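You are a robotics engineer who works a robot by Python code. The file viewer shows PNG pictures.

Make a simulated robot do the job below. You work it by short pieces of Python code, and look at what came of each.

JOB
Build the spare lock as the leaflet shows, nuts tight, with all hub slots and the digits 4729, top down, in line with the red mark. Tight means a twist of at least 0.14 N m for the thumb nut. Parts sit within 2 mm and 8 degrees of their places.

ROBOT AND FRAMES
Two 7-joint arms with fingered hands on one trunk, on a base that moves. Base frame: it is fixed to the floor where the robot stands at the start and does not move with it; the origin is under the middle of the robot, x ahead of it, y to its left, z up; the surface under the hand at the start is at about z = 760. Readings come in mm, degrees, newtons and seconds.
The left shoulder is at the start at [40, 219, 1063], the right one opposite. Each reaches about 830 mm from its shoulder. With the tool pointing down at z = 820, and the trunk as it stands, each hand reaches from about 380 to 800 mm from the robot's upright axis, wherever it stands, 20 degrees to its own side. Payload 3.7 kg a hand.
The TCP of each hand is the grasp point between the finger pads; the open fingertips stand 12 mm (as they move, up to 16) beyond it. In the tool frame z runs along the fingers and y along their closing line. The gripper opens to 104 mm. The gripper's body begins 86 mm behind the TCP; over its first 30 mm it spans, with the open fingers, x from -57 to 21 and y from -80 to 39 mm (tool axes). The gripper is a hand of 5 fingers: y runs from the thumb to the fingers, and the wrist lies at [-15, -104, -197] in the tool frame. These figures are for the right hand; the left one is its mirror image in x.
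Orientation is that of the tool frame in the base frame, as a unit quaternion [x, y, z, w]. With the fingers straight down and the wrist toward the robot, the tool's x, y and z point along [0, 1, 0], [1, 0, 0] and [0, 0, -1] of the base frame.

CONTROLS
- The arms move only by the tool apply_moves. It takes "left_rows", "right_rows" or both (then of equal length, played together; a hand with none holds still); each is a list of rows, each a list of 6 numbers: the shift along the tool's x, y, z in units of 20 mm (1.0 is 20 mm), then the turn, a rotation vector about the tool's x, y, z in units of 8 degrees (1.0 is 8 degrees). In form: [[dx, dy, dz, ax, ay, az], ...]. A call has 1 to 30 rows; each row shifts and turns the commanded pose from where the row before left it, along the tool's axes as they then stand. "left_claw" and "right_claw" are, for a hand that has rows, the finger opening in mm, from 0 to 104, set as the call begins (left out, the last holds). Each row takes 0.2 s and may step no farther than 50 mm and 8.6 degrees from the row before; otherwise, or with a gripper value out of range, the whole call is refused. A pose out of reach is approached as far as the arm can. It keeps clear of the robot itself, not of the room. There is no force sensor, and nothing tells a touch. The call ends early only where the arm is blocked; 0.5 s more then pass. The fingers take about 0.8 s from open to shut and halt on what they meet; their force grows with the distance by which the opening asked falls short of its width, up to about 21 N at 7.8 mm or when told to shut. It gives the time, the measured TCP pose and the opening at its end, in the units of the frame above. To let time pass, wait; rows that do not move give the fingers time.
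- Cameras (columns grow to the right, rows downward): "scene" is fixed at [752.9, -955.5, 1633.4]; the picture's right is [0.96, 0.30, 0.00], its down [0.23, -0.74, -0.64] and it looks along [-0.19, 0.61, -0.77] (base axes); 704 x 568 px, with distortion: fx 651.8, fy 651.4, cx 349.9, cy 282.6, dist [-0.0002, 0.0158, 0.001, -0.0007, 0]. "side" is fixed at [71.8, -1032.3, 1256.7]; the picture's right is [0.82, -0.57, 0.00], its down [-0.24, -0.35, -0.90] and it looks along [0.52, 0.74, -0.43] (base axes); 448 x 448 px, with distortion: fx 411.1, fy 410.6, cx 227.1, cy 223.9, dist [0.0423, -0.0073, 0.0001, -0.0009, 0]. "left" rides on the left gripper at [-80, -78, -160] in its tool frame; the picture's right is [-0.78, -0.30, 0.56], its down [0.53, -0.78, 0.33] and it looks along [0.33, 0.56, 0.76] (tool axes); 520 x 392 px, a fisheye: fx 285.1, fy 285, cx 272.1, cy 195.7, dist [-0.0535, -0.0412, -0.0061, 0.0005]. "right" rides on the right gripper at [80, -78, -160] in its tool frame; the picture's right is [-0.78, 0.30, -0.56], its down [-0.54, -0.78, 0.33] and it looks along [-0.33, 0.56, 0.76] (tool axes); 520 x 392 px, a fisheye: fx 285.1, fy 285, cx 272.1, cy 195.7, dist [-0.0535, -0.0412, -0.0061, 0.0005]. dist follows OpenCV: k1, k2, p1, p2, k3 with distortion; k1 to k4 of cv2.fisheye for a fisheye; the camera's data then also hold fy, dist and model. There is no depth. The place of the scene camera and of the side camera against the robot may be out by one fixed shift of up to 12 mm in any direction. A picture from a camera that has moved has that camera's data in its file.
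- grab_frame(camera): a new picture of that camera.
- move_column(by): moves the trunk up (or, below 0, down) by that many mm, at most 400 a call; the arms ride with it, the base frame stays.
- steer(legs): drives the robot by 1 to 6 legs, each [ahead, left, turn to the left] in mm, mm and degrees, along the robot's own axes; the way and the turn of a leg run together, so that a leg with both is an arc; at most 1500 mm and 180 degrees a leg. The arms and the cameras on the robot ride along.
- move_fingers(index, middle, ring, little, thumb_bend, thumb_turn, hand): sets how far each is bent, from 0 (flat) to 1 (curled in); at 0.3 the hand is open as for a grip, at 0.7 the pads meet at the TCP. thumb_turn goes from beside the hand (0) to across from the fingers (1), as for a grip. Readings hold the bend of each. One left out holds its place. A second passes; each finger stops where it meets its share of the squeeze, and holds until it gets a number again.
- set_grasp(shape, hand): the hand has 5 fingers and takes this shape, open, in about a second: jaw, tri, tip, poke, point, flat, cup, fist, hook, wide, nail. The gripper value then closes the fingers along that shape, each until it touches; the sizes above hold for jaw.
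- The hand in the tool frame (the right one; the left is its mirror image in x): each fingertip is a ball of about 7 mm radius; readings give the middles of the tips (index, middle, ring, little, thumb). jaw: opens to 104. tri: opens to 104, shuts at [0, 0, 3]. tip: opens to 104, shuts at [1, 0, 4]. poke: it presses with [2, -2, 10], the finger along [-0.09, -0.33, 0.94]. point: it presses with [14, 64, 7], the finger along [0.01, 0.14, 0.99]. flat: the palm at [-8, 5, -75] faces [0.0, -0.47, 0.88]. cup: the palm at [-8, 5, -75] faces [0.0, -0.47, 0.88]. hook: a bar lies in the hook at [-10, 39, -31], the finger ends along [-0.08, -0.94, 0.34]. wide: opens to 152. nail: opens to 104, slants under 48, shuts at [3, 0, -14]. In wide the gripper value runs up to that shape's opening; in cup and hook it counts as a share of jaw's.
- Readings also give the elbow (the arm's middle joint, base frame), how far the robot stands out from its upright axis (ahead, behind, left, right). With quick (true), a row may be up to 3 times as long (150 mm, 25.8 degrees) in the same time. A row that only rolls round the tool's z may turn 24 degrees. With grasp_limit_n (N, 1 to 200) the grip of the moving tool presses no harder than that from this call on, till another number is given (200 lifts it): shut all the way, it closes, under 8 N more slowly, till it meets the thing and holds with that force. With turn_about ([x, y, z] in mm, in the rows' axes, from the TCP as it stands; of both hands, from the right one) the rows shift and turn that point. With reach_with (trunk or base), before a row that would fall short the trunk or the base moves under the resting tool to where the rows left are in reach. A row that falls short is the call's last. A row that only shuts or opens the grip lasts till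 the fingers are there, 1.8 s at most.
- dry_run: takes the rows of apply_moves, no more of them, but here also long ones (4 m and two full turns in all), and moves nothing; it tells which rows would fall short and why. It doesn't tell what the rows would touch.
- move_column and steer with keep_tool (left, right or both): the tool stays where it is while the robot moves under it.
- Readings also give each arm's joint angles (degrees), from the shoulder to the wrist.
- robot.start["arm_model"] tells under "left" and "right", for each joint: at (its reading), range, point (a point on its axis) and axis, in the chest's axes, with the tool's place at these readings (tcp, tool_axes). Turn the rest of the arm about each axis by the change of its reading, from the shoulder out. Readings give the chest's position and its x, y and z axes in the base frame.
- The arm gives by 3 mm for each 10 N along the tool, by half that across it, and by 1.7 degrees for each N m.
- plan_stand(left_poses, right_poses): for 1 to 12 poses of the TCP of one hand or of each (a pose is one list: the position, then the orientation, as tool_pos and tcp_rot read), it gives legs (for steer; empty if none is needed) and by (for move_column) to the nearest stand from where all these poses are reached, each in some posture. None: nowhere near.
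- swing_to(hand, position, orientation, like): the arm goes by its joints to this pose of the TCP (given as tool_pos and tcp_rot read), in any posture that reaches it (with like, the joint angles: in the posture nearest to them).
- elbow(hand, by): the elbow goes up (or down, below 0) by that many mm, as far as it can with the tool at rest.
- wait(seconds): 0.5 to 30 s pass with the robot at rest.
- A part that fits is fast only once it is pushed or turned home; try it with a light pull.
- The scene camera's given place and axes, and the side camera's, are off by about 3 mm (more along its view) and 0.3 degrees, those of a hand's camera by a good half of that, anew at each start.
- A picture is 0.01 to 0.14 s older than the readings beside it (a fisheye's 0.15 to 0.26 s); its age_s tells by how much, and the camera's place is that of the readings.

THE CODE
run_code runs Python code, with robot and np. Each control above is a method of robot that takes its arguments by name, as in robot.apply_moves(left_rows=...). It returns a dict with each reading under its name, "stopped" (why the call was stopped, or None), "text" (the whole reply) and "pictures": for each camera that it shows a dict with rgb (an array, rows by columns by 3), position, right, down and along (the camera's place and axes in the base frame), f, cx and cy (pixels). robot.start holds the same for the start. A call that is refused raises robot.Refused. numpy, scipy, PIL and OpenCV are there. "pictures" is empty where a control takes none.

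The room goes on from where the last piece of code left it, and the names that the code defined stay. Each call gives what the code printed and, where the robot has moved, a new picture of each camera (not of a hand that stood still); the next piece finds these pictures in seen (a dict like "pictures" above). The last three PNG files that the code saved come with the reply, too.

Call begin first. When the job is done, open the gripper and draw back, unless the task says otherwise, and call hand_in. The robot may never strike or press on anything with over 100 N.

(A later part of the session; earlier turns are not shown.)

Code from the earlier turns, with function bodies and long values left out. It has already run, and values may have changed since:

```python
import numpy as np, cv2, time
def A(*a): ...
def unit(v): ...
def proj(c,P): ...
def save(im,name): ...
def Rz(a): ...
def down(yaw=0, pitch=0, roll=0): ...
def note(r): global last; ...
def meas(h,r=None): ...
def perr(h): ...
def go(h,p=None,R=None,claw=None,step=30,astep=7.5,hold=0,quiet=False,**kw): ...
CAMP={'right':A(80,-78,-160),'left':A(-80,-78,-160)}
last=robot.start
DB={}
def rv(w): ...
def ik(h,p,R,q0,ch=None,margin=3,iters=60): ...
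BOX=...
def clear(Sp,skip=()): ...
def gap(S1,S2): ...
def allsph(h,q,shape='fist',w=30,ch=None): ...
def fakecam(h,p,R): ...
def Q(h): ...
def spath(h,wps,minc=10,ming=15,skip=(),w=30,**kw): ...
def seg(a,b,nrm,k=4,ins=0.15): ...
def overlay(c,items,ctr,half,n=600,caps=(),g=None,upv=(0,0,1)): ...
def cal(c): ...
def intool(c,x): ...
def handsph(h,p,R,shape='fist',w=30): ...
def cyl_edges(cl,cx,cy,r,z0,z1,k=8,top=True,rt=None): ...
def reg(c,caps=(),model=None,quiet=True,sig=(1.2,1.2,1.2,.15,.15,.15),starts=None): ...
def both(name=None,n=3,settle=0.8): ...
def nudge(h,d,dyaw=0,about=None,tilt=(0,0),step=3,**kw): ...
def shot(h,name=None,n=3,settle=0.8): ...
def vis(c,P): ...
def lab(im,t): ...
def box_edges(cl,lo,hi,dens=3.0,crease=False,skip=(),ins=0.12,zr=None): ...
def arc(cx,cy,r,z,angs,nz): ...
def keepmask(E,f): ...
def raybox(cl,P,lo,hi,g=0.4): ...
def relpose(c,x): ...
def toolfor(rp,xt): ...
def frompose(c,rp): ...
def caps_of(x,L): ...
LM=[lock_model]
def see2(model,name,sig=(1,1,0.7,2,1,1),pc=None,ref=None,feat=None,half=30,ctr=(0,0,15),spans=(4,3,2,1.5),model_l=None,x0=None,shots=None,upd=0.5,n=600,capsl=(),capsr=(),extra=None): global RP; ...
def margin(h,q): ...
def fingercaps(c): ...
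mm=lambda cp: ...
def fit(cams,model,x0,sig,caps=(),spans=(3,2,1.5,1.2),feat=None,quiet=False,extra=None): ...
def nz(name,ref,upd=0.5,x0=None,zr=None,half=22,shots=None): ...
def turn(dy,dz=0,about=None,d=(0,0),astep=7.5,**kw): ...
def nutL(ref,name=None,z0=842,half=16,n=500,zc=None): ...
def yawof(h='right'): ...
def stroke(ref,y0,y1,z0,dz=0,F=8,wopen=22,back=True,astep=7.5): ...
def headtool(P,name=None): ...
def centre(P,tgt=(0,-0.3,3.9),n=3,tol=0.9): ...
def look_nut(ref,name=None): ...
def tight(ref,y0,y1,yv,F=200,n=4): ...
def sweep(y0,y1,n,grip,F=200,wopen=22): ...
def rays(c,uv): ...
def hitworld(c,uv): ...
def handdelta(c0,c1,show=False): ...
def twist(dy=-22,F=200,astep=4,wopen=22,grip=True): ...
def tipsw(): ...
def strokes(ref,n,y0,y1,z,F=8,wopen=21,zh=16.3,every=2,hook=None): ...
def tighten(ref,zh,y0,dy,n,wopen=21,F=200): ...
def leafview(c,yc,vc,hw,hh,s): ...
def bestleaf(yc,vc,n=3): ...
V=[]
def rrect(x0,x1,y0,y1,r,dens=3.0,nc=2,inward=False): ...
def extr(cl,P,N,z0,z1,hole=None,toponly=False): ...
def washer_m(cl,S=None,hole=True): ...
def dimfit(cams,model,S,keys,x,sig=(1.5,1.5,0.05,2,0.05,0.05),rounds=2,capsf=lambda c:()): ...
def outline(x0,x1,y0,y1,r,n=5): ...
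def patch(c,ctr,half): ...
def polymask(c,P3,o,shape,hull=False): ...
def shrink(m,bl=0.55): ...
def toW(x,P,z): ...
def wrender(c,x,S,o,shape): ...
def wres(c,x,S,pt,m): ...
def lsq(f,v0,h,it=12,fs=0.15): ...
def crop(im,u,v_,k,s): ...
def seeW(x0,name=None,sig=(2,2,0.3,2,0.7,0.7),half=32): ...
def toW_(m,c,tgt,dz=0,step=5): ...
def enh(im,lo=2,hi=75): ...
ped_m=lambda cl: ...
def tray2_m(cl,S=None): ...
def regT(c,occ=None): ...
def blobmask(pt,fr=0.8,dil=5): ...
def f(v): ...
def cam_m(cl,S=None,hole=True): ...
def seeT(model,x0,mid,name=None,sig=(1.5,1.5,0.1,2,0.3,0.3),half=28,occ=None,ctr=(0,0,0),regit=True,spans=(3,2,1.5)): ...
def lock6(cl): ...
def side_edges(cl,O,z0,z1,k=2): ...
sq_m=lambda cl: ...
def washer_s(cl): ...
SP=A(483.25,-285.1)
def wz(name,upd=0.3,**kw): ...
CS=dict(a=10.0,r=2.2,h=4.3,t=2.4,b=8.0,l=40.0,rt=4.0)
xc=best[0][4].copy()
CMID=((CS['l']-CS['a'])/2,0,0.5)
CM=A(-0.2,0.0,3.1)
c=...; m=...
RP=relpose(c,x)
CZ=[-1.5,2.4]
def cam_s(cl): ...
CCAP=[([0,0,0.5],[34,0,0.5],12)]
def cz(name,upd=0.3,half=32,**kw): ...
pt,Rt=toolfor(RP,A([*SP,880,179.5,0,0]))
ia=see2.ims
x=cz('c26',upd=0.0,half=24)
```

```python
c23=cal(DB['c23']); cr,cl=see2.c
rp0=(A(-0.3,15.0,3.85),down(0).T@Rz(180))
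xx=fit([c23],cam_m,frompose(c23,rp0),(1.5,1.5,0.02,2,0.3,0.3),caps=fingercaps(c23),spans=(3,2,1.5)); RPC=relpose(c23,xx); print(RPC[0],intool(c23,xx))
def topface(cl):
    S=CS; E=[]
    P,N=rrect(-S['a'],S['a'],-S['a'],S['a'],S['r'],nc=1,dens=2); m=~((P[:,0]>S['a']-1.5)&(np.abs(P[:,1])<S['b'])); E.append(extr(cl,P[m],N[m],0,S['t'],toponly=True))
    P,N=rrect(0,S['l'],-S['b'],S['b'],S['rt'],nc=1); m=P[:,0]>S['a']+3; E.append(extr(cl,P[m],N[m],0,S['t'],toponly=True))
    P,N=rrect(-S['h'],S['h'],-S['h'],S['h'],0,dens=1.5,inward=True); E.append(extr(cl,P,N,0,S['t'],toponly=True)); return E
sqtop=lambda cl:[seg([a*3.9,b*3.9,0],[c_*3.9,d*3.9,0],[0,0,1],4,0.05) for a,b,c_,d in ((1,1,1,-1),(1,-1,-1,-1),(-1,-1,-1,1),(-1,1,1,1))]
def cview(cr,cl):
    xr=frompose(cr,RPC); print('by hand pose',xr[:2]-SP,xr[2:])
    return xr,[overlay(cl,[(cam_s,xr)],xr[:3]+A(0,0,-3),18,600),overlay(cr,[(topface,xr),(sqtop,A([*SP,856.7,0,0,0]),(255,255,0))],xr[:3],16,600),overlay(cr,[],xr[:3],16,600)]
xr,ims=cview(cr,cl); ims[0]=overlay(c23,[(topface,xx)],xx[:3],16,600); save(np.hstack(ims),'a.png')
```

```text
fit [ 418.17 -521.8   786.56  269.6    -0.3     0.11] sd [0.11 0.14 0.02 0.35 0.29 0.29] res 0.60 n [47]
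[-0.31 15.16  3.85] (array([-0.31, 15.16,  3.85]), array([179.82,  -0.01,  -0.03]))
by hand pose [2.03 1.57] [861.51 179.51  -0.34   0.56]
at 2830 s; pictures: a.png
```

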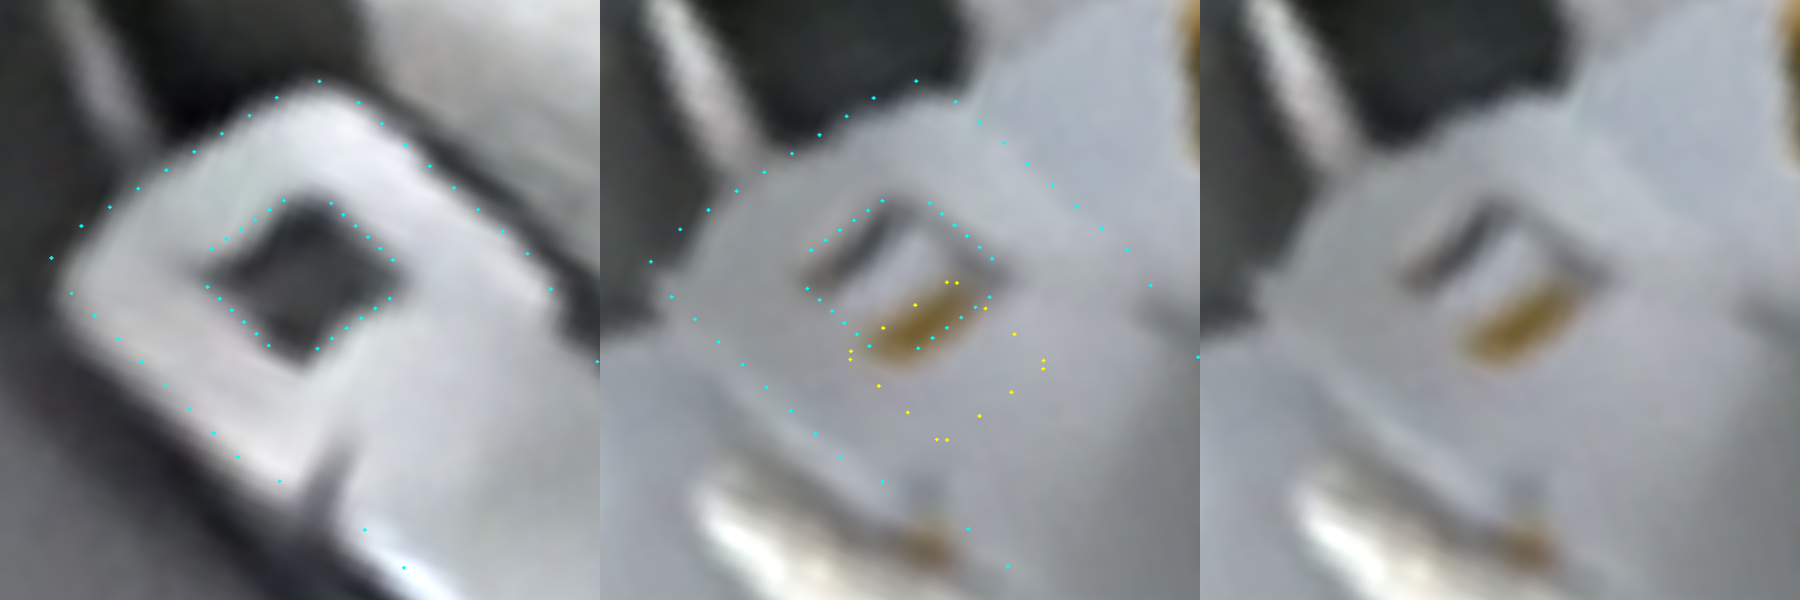

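```python
RPC=(RPC[0]+A(0,-0.3,0),RPC[1])
def cz2(name=None):
    cr,cl=both(name); xr=frompose(cr,RPC); fc=fingercaps(cr)+caps_of(xr,CCAP)
    cr=reg(cr,caps=fc,model=LM[0]); cl=reg(cl,caps=fc,model=LM[0]); cr['caps']=[]; cl['caps']=[]
    xr,ims=cview(cr,cl); xl=fit([cl],cam_s,xr,(0.05,0.05,1.5,0.05,1.5,1.5),caps=fingercaps(cr),spans=(3,2,1.5),quiet=True)
    print('   side z %.2f tilt'%xl[2],xl[4:],'meas',meas('right')[0],'w',last['right_width']); ims[0]=overlay(cl,[(cam_s,xl)],xl[:3]+A(-8,0,-3),26,600)
    save(np.hstack(ims),'a.png'); cz2.c=(cr,cl); cz2.ims=ims; return xr,xl
xr=frompose(cr,RPC)
for i in range(5):
    d=np.r_[SP-xr[:2],860.5-xr[2]]
    if np.abs(d[:2]).max()<0.4 and i>0: break
    nudge('right',d*A(0.75,0.75,0.6)); xr,xl=cz2('c27')
```

```text
by hand pose [-0.07  0.08] [860.87 179.43  -0.38   0.6 ]
   side z 860.77 tilt [-0.55 -1.57] meas [ 468.  -284.5  864.3] w 46.5
at 2832 s; pictures: scene, side, a.png
```

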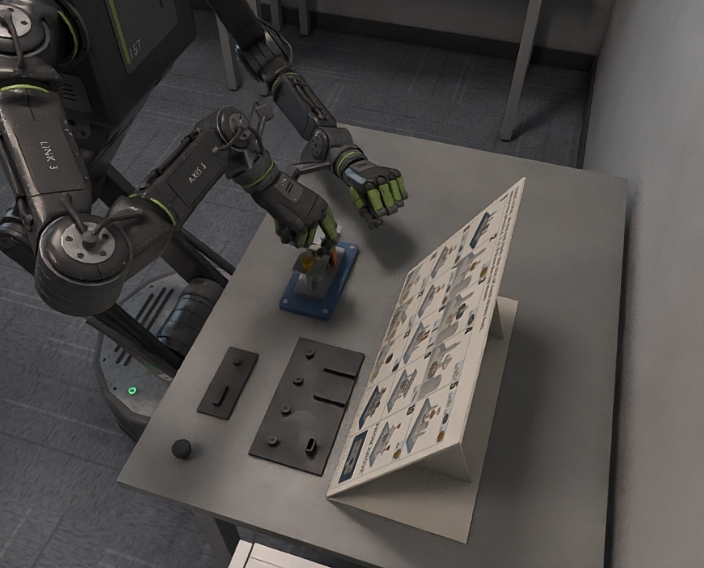

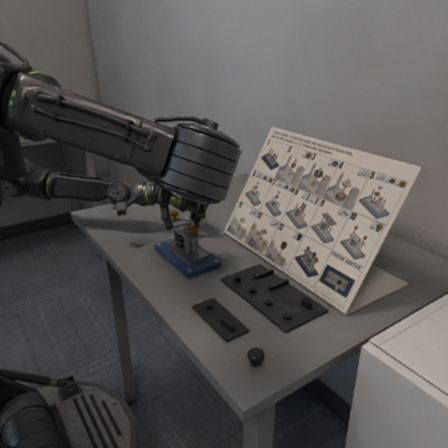

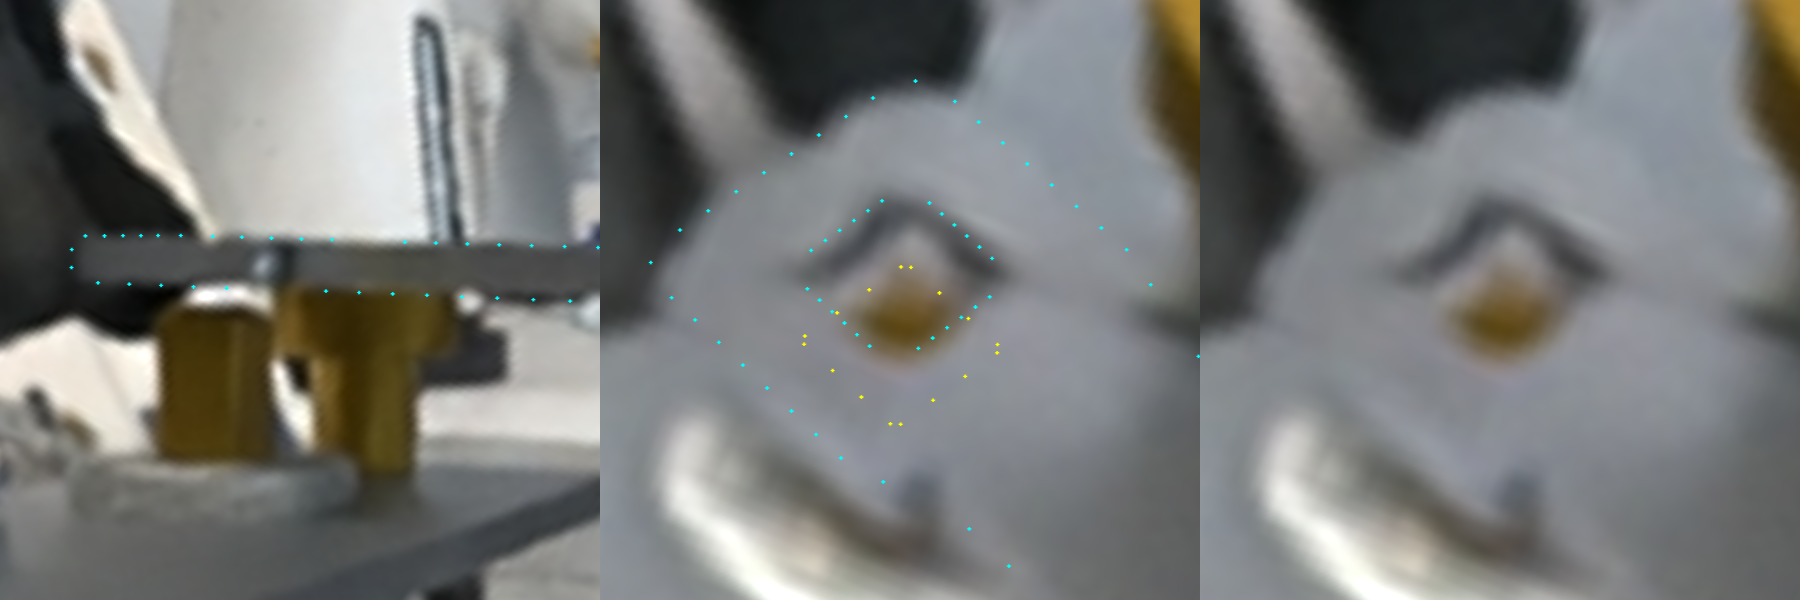

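```python
nudge('right',(0,0,-3.2),step=1.1); xr,xl=cz2('c28'); ia=cz2.ims
if xl[2]-xr[2]<1.2:
    nudge('right',(0,0,-2),step=1); xr,xl=cz2('c29')
save(np.vstack([np.hstack(ia),np.hstack(cz2.ims)]),'a.png')
```

```text
by hand pose [0.02 0.35] [857.47 179.41  -0.4    0.58]
   side z 857.94 tilt [-0.16  0.07] meas [ 468.2 -284.8  861.8] w 47.1
by hand pose [0.43 0.65] [855.15 179.41  -0.45   0.56]
   side z 855.55 tilt [0.19 0.37] meas [ 467.6 -284.7  859.6] w 47.5
at 2836 s; pictures: scene, right, side, a.png
```

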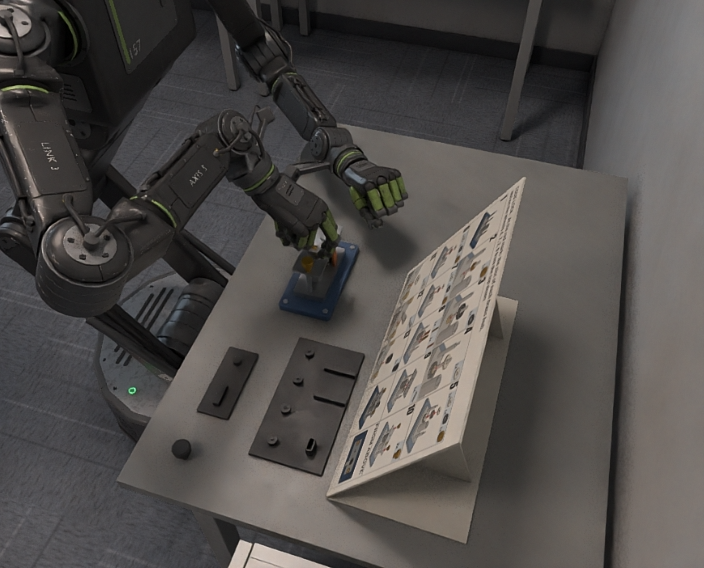

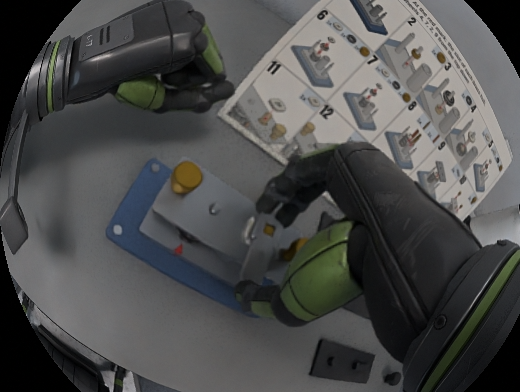

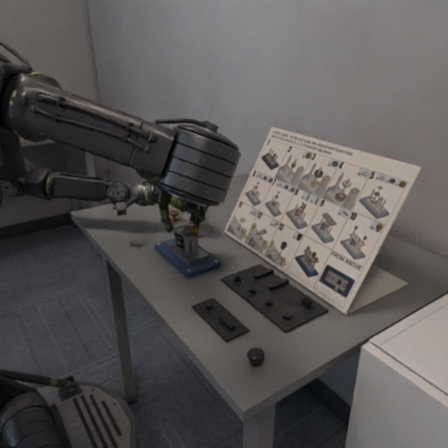

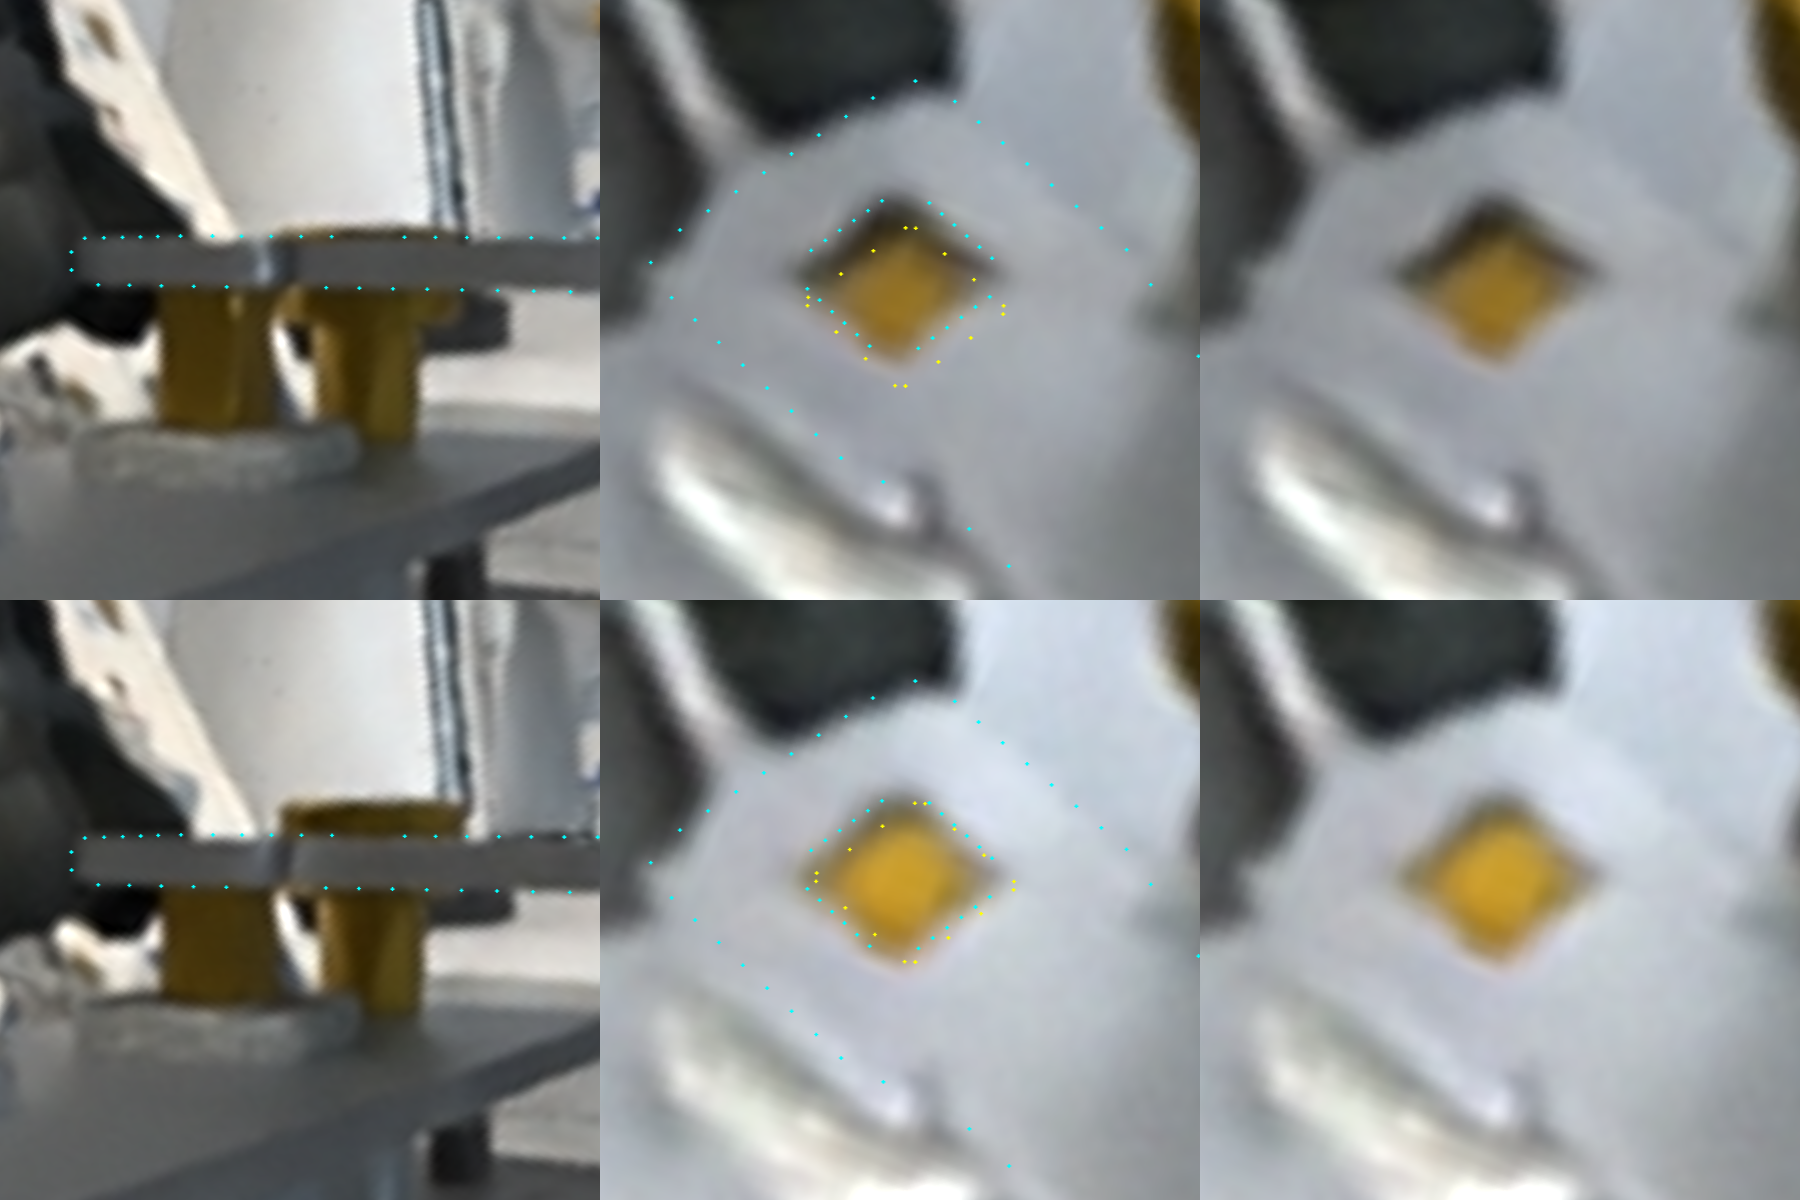

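```python
nudge('right',(-0.2,-0.3,-3.5),step=1.2); xr,xl=cz2('c30'); ia=cz2.ims
if xl[2]-xr[2]<1.2:
    nudge('right',(0,0,847.8-xr[2]),step=1); xr,xl=cz2('c31'); print(perr('right'))
cr,cl=cz2.c
save(np.hstack([ia[0],overlay(cl,[],A(*SP,848),38,600),cz2.ims[2]]),'a.png')
```

```text
by hand pose [-0.33  0.46] [851.48 179.39  -0.44   0.67]
   side z 852.11 tilt [0.06 0.08] meas [ 466.1 -284.2  855.2] w 47.9
by hand pose [-0.8   0.21] [848.32 179.42  -0.44   0.51]
   side z 848.62 tilt [1.26 0.09] meas [ 466.  -284.7  851.4] w 47.3
(array([-3.21, -1.7 , -0.96]), array([-0.59, -0.07,  0.37]))
at 2841 s; pictures: scene, right, side, a.png
```

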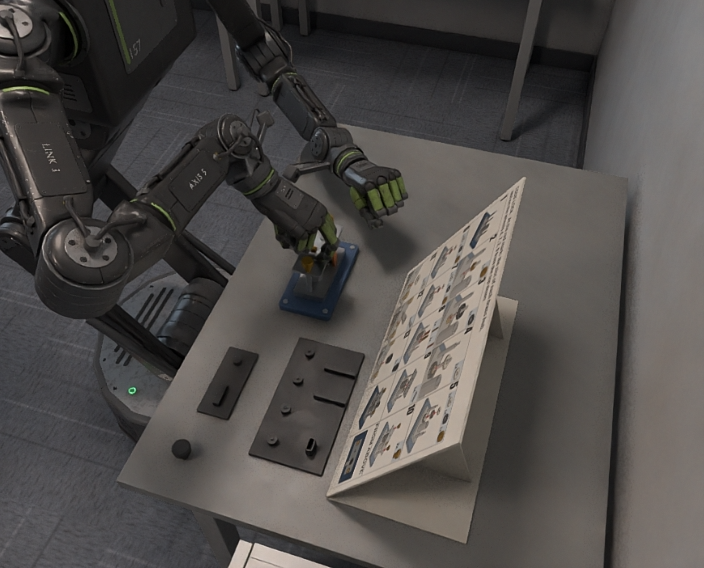

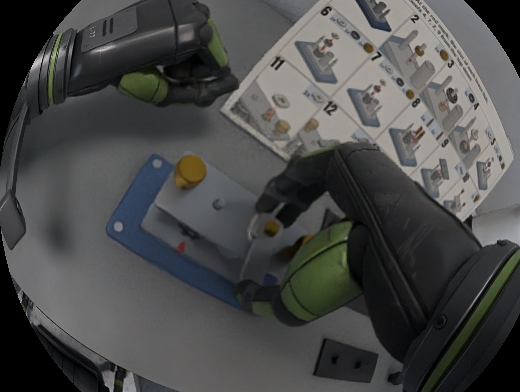

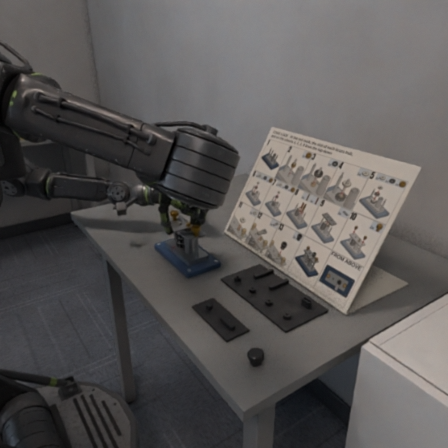

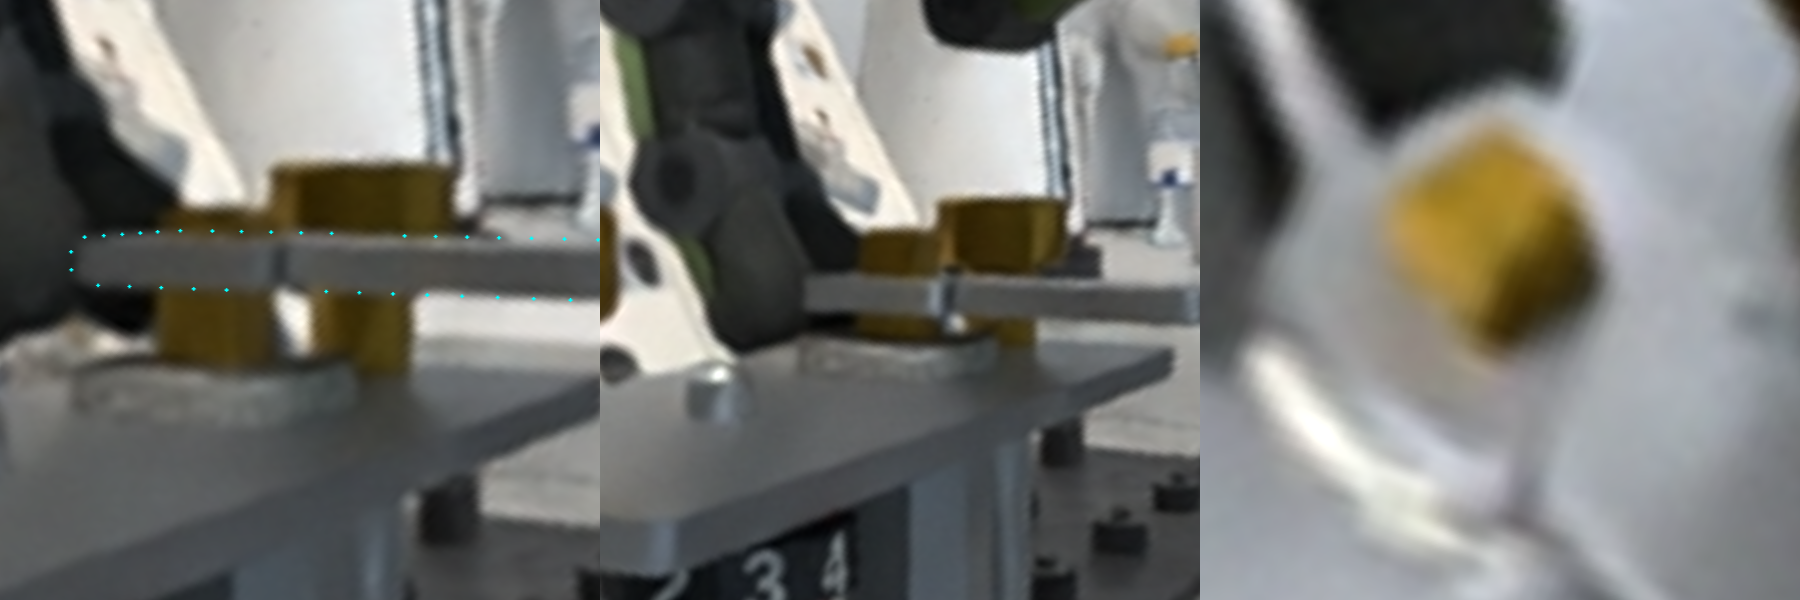

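```python
nudge('right',(0.4,0,-2.2),step=1); xr,xl=cz2('c32'); ia=cz2.ims[0]; print(perr('right'))
go('right',claw=56,hold=4,quiet=True)
nudge('right',(0,0,30),step=6)
cl=reg(cal(shot('left','c33l')),caps=caps_of(A([*SP,845,180,0,0]),CCAP),model=LM[0]); cl['caps']=[]
xl=fit([cl],cam_s,A([*SP,845.3,179.5,0,-2]),(0.1,0.1,2,0.5,1,4),spans=(5,3,2,1.5))
save(np.hstack([ia,overlay(cl,[(cam_s,xl)],A(SP[0]-12,SP[1],846),34,600),overlay(cl,[],A(SP[0]-12,SP[1],846),34,600)]),'a.png')
```

```text
by hand pose [-0.09  0.01] [846.78 179.42  -0.4    0.63]
   side z 846.74 tilt [0.42 0.39] meas [ 467.1 -285.1  851.4] w 47.3
(array([-2.51, -2.1 ,  1.24]), array([-0.59, -0.07,  0.37]))
fit [ 483.25 -285.09  846.21  179.59   -0.85   -7.78] sd [0.09 0.1  0.1  0.49 0.56 0.24] res 0.54 n [28]
at 2847 s; pictures: scene, right, side, a.png
```

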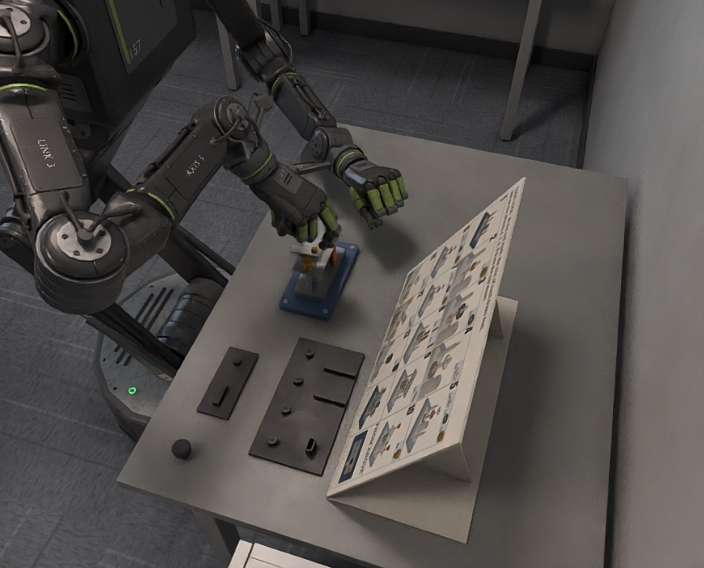

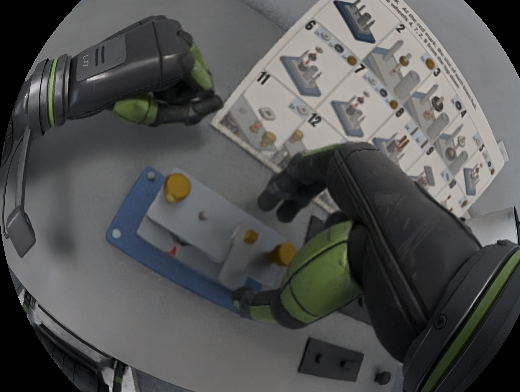

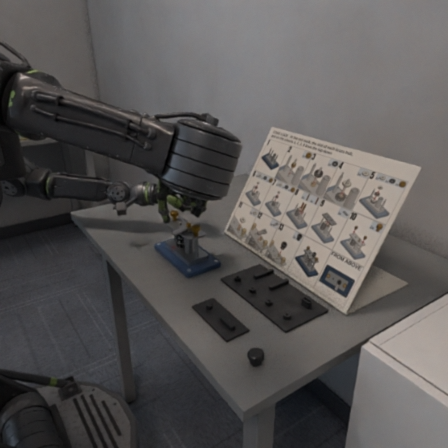

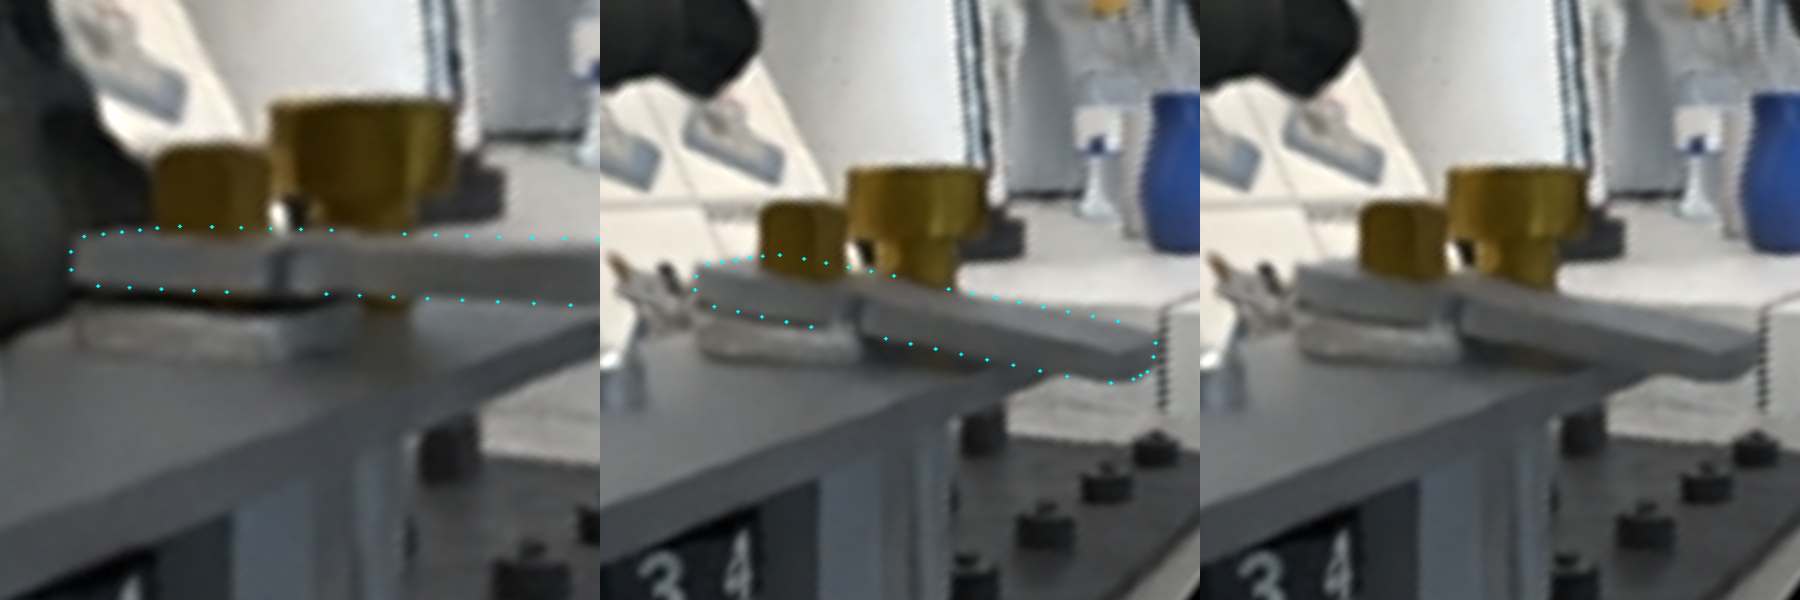

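```python
K=A(401,-630,770); L=[]
for k,c in DB.items():
    if isinstance(c,dict) and 'rgb' in c and 'hand' in c and vis(c,K+A(0,0,12)) and vis(c,K-A(0,0,12)):
        d=c['position']-K; L.append((round(np.degrees(np.arcsin(unit(d)[2]))),round(np.degrees(np.arctan2(d[1],d[0]))),round(np.linalg.norm(d)),k))
L.sort(); print([l for l in L if l[0]<62 and l[2]<420])
sel=[]
for l in L:
    if l[2]<360 and l[0]<60 and all(abs(l[0]-s[0])>5 or abs(l[1]-s[1])>10 for s in sel): sel.append(l)
sel=sel[:12]; print(sel)
ims=[lab(overlay(cal(DB[s[3]]) if 0 else DB[s[3]],[],K,22,320),str(s)) for s in sel]
while len(ims)<12: ims.append(ims[0]*0)
save(np.vstack([np.hstack(ims[:6]),np.hstack(ims[6:])]),'a.png')
```

```text
[]
[]
Traceback (most recent call last):
  File "code373", line 11, in <module>
    while len(ims)<12: ims.append(ims[0]*0)
                                  ~~~^^^
IndexError: list index out of range
at 2847 s; pictures: none, as the robot has not moved
```

```python
L=[]
for k,c in DB.items():
    if isinstance(c,dict) and 'rgb' in c and 'hand' in c:
        d=A(c['position'])-K
        if -unit(d)@A(c['along'])<0.4: continue
        u=np.ravel(proj(c,K))[:2]
        if 12<u[0]<508 and 12<u[1]<380 and np.hypot(u[0]-272,u[1]-196)<262:
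            L.append((round(np.degrees(np.arcsin(unit(d)[2]))),round(np.degrees(np.arctan2(d[1],d[0]))),round(np.linalg.norm(d)),k,int(u[0]),int(u[1])))
L.sort(); 
def hid(l): return (l[4]>235 and l[5]>140 and not(l[5]>335 and l[4]<385)) if DB[l[3]]['hand']=='right' else (l[4]<320 and l[5]>130)
sel=[]
for l in sorted(L,key=lambda l:l[2]):
    if l[2]<400 and l[0]<64 and not hid(l) and all(abs(l[0]-s[0])>4 or abs(l[1]-s[1])>8 for s in sel): sel.append(l)
sel=sorted(sel[:12]); print(sel)
ims=[lab(overlay(DB[s[3]],[],K,22,320),str(s[:4])) for s in sel]
while len(ims)<12: ims.append(np.zeros((320,320,3),np.uint8))
save(np.vstack([np.hstack(ims[:6]),np.hstack(ims[6:])]),'a.png')
```

```text
[(44, 109, 275, 'pd0', 325, 366), (51, 113, 266, 'u0', 286, 368), (59, 109, 242, 'u1', 255, 340)]
at 2847 s; pictures: a.png
```

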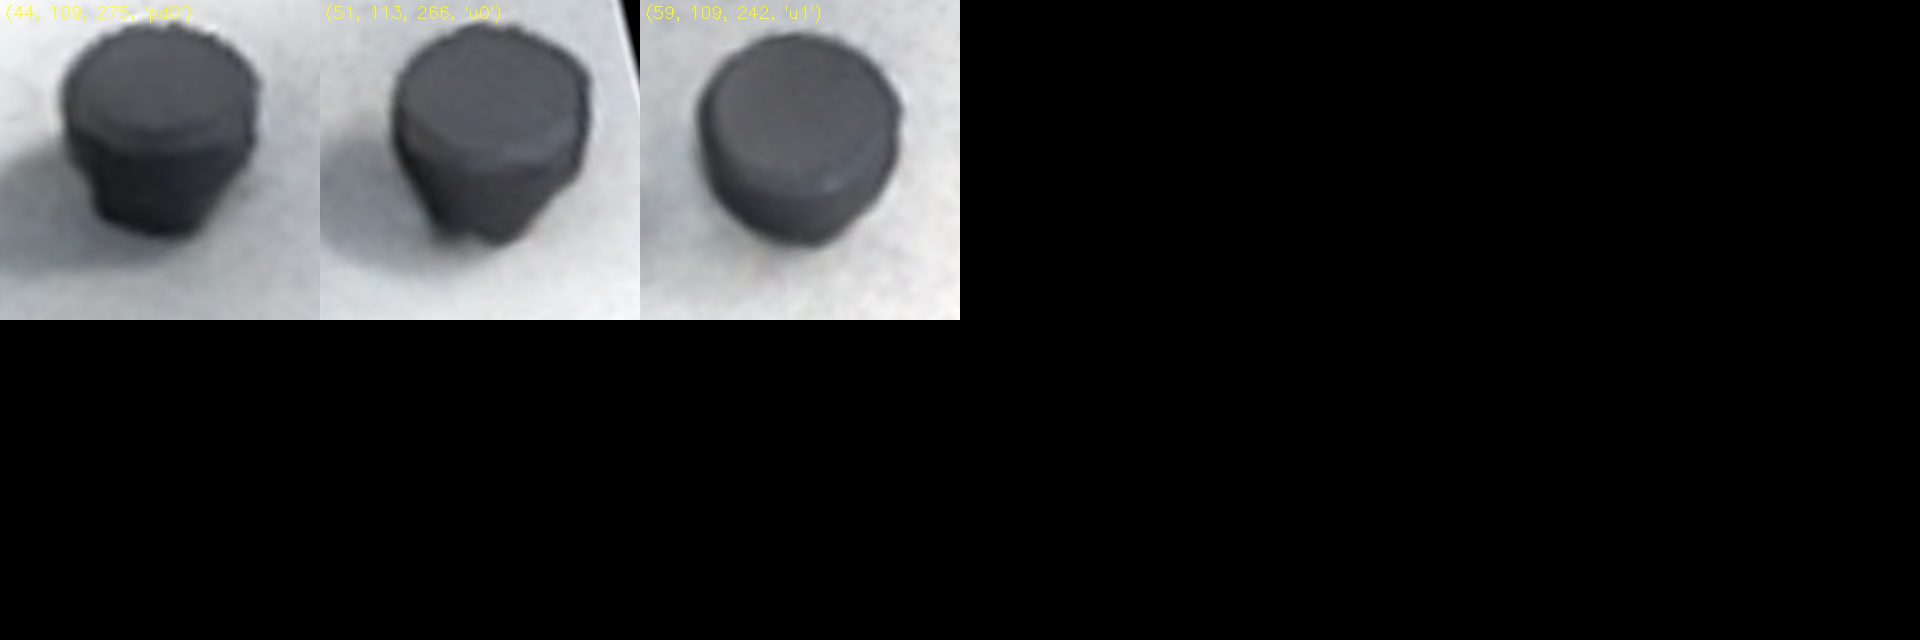

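```python
rg=np.random.default_rng(1); out=[]; q0=Q('right'); LS=allsph('left',Q('left'),'fist',30)
for i in range(2500):
    az=rg.uniform(90,250); el=rg.uniform(15,38); d=rg.uniform(100,190)
    cp=K+d*A(np.cos(np.radians(az))*np.cos(np.radians(el)),np.sin(np.radians(az))*np.cos(np.radians(el)),np.sin(np.radians(el)))
    yw=rg.uniform(-70,70); pi=rg.uniform(25,80); ro=rg.uniform(-30,30)
    R=Rz(yw)@rv(A(0,-pi,0))@rv(A(ro,0,0))@down(0); p=cp-R@CAMP['right']; fc=fakecam('right',p,R)
    if unit(K-cp)@fc['along']<0.6: continue
    u=np.ravel(proj(fc,K))[:2]
    if not(60<u[0]<200 and 70<u[1]<330 or (u[1]<100 and u[1]>50 and 150<u[0]<400)): continue
    if clear(handsph('right',p,R,'tri',40))[0]<25: continue
    q=ik('right',p,R,q0)
    if q is None or margin('right',q)<8: continue
    S=allsph('right',q,'tri',40); cl_=clear(S)
    if cl_[0]<25 or gap(S,LS)<40: continue
    out.append((az,el,d,yw,pi,ro,p,R,cl_,margin('right',q)))
print(len(out))
for lo,hi in ((90,130),(130,170),(170,210),(210,250)):
    o=[t for t in out if lo<=t[0]<hi]; o.sort(key=lambda t:t[2]+3*t[1]+0.5*t[4])
    for t in o[:3]: print(np.round(t[:6]),np.round(t[6]),t[8],round(t[9]),out.index(t) if 0 else [id(k) for k in out].index(id(t)))
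```

```text
17
[118.  37. 103. -69.  35. -18.] [ 295. -731.  774.] (np.float64(30.43417846522925), 'tray2') 9 7
[129.  29. 177. -48.  30. -19.] [ 297. -692.  786.] (np.float64(27.441920895629252), 'table') 16 16
[138.  29. 101. -61.  36. -13.] [ 305. -751.  753.] (np.float64(27.48303594486716), 'table') 20 5
[148.  22. 149. -37.  38. -27.] [ 297. -749.  790.] (np.float64(55.912136821472544), 'table') 17 1
[165.  22. 149.   7.  59. -27.] [ 416. -721.  837.] (np.float64(40.850375766465184), 'table') 13 3
[182.  25. 101.   3.  32. -30.] [ 436. -776.  770.] (np.float64(31.68182547788274), 'table') 23 0
[170.  18. 134.  -3.  55. -24.] [ 406. -754.  809.] (np.float64(29.4901663942414), 'table') 11 8
[179.  23. 155.  -2.  43. -24.] [ 387. -770.  800.] (np.float64(44.4976135337184), 'table') 14 6
at 2847 s; pictures: none, as the robot has not moved
```

```python
BOX['tray2']=([390,-570,760],[444,-445,776])
spath('right',[((450,-420,900),down(10)),((440,-560,850),down(15))],w=40,claw=40,skip=('lock',),quiet=True)
V3=[]
for i,(p,yw) in enumerate([((450,-575,812),22),((400,-590,812),45),((350,-620,810),30),((345,-680,810),0),((420,-690,815),-40),((440,-660,812),60),((410,-620,830),15)]):
    spath('right',[(p,down(yw))],w=40,quiet=True,minc=12)
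    V3.append(cal(shot('right','kn%d'%i)))
save(np.hstack([lab(overlay(c,[],K+A(0,0,2),22,280),'%d %d'%(np.degrees(np.arcsin(unit(c['position']-K)[2])),np.degrees(np.arctan2(*(c['position']-K)[[1,0]])))) for c in V3]),'a.png')
```

```text
at 2867 s; pictures: scene, right, side, a.png
```

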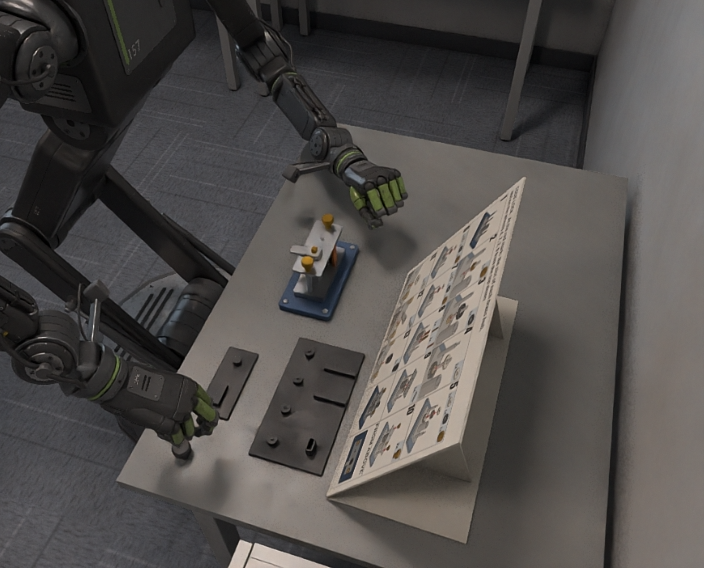

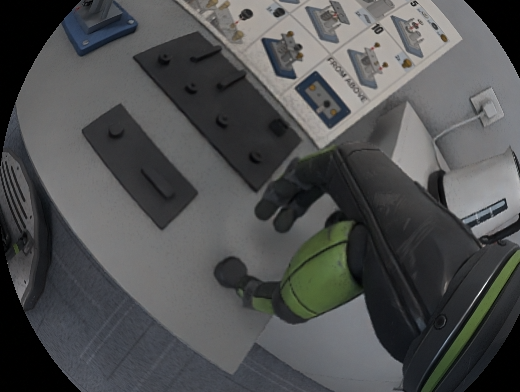

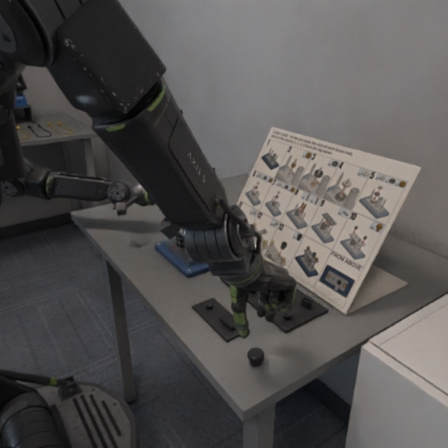

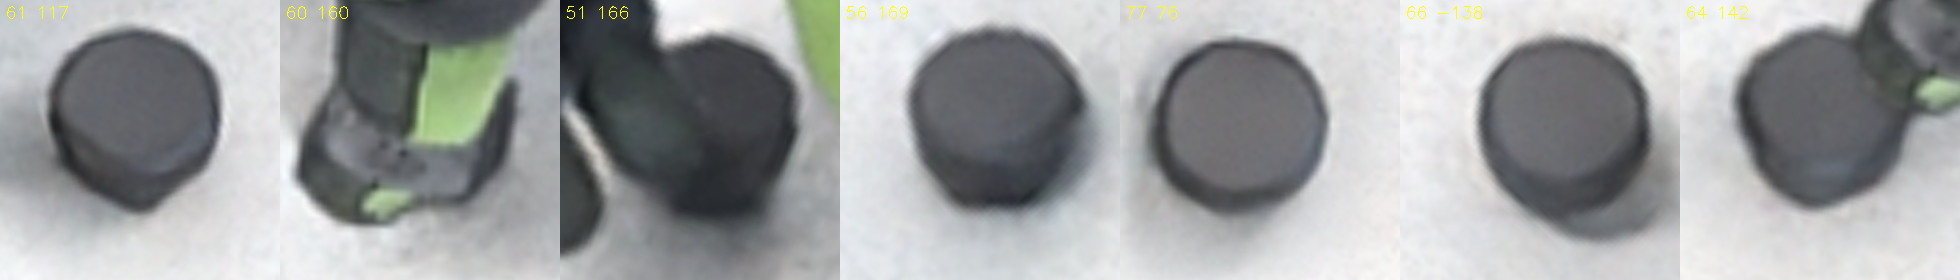

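```python
ANG=np.radians(np.arange(0,360,15)); CIR=np.c_[np.cos(ANG),np.sin(ANG)]
def krender(c,x,S,o,shape):
    head=polymask(c,np.vstack([toW(x,CIR*S['r'],S['hs']),toW(x,CIR*S['r'],S['h']-S['c']),toW(x,CIR*(S['r']-S['c']),S['h'])]),o,shape,True)
    O=outline(-S['s'],S['s'],-S['s'],S['s'],1.0,3); st=polymask(c,np.vstack([toW(x,O,0),toW(x,O,S['hs'])]),o,shape,True)
    return shrink(np.maximum(head,st))
def kres(c,x,S,pt):
    im,o=pt; g=im.mean(2); bg=np.percentile(g,70); fg=np.percentile(g,12); t=np.clip((bg*0.72-g)/(bg*0.72-fg*1.15),0,1)
    return (krender(c,x,S,o,g.shape)-t).ravel()
VK=[DB['pd0'],DB['u0'],DB['u1'],V3[0],V3[3],V3[4],V3[5],V[0],V[2],V[3]]
VK=[c if any(c is d for d in V3+V) else cal(c) for c in VK]
PK=[patch(c,K+A(0,0,2),20) for c in VK]; nk=len(VK)
def f(v):
    S=dict(r=v[3],hs=v[4],h=v[5],s=v[6],c=2.0)
    return np.r_[np.concatenate([kres(c,A([v[0]+v[7+2*i],v[1]+v[8+2*i],760,v[2],0,0]),S,PK[i]) for i,c in enumerate(VK)]),0.8*v[7:]]
v=lsq(f,np.r_[401,-630,0,13.5,10,23,7,np.zeros(2*nk)],np.r_[0.2,0.2,2,0.15,0.3,0.3,0.2,np.full(2*nk,0.2)],it=10,fs=0.3); print(v,lsq.rms)
KS=dict(r=v[3],hs=v[4],h=v[5],s=v[6],c=2.0); xk=A([v[0],v[1],760,v[2],0,0])
def knob_m(cl,S=None):
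    S=S or KS; a0=np.degrees(np.arctan2(cl[1],cl[0])); el=np.degrees(np.arctan2(cl[2]-S['h'],np.hypot(cl[0],cl[1]))); E=[]
    E+=cyl_edges(cl,0,0,S['r'],S['hs'],S['h']-S['c'],k=3,top=False)
    if el>45: E.append(arc(0,0,S['r'],S['h']-S['c'],a0+180+np.linspace(-80,80,9),1))
    elif el>0: E.append(arc(0,0,S['r']-S['c'],S['h'],a0+180+np.linspace(-45,45,5),1))
    else: E.append(arc(0,0,S['r']-S['c'],S['h'],a0+np.linspace(-45,45,5),1))
    lo,hi=(-S['s'],-S['s'],0),(S['s'],S['s'],S['hs'])
    B=[arc(0,0,S['r'],S['hs'],a0+(0 if cl[2]>S['hs'] else 180)+np.linspace(-80,80,13),-1)]
    E+=keepmask(B,lambda P:~raybox(cl,P+(P-cl)/np.linalg.norm(P-cl,axis=1)[:,None]*40,lo,hi,0.6))
    def nothead(P):
        t=(S['hs']-P[:,2])/(cl[2]-P[:,2]+1e-9); Qp=P+(cl-P)*t[:,None]; return np.hypot(Qp[:,0],Qp[:,1])>S['r']+0.5
    E+=keepmask(box_edges(cl,lo,hi,dens=2,skip=[(2,1)]),nothead)
    return E
save(np.vstack([np.hstack([overlay(c,[(knob_m,xk+A(v[7+2*i],v[8+2*i],0,0,0,0))],K+A(0,0,2),22,380) for i,c in list(enumerate(VK))[j:j+5]]) for j in (0,5)]),'a.png')
```

```text
[ 403.07 -631.27    0.23   13.2    12.46   22.79    7.53   -0.23    0.52   -0.82   -0.14    0.26    0.29   -0.23    0.34   -1.01   -1.76    1.18   -0.3     0.37   -1.9     0.89   -0.23   -0.93
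   -1.38    0.11    0.22] 0.11172650799221466
at 2867 s; pictures: a.png
```

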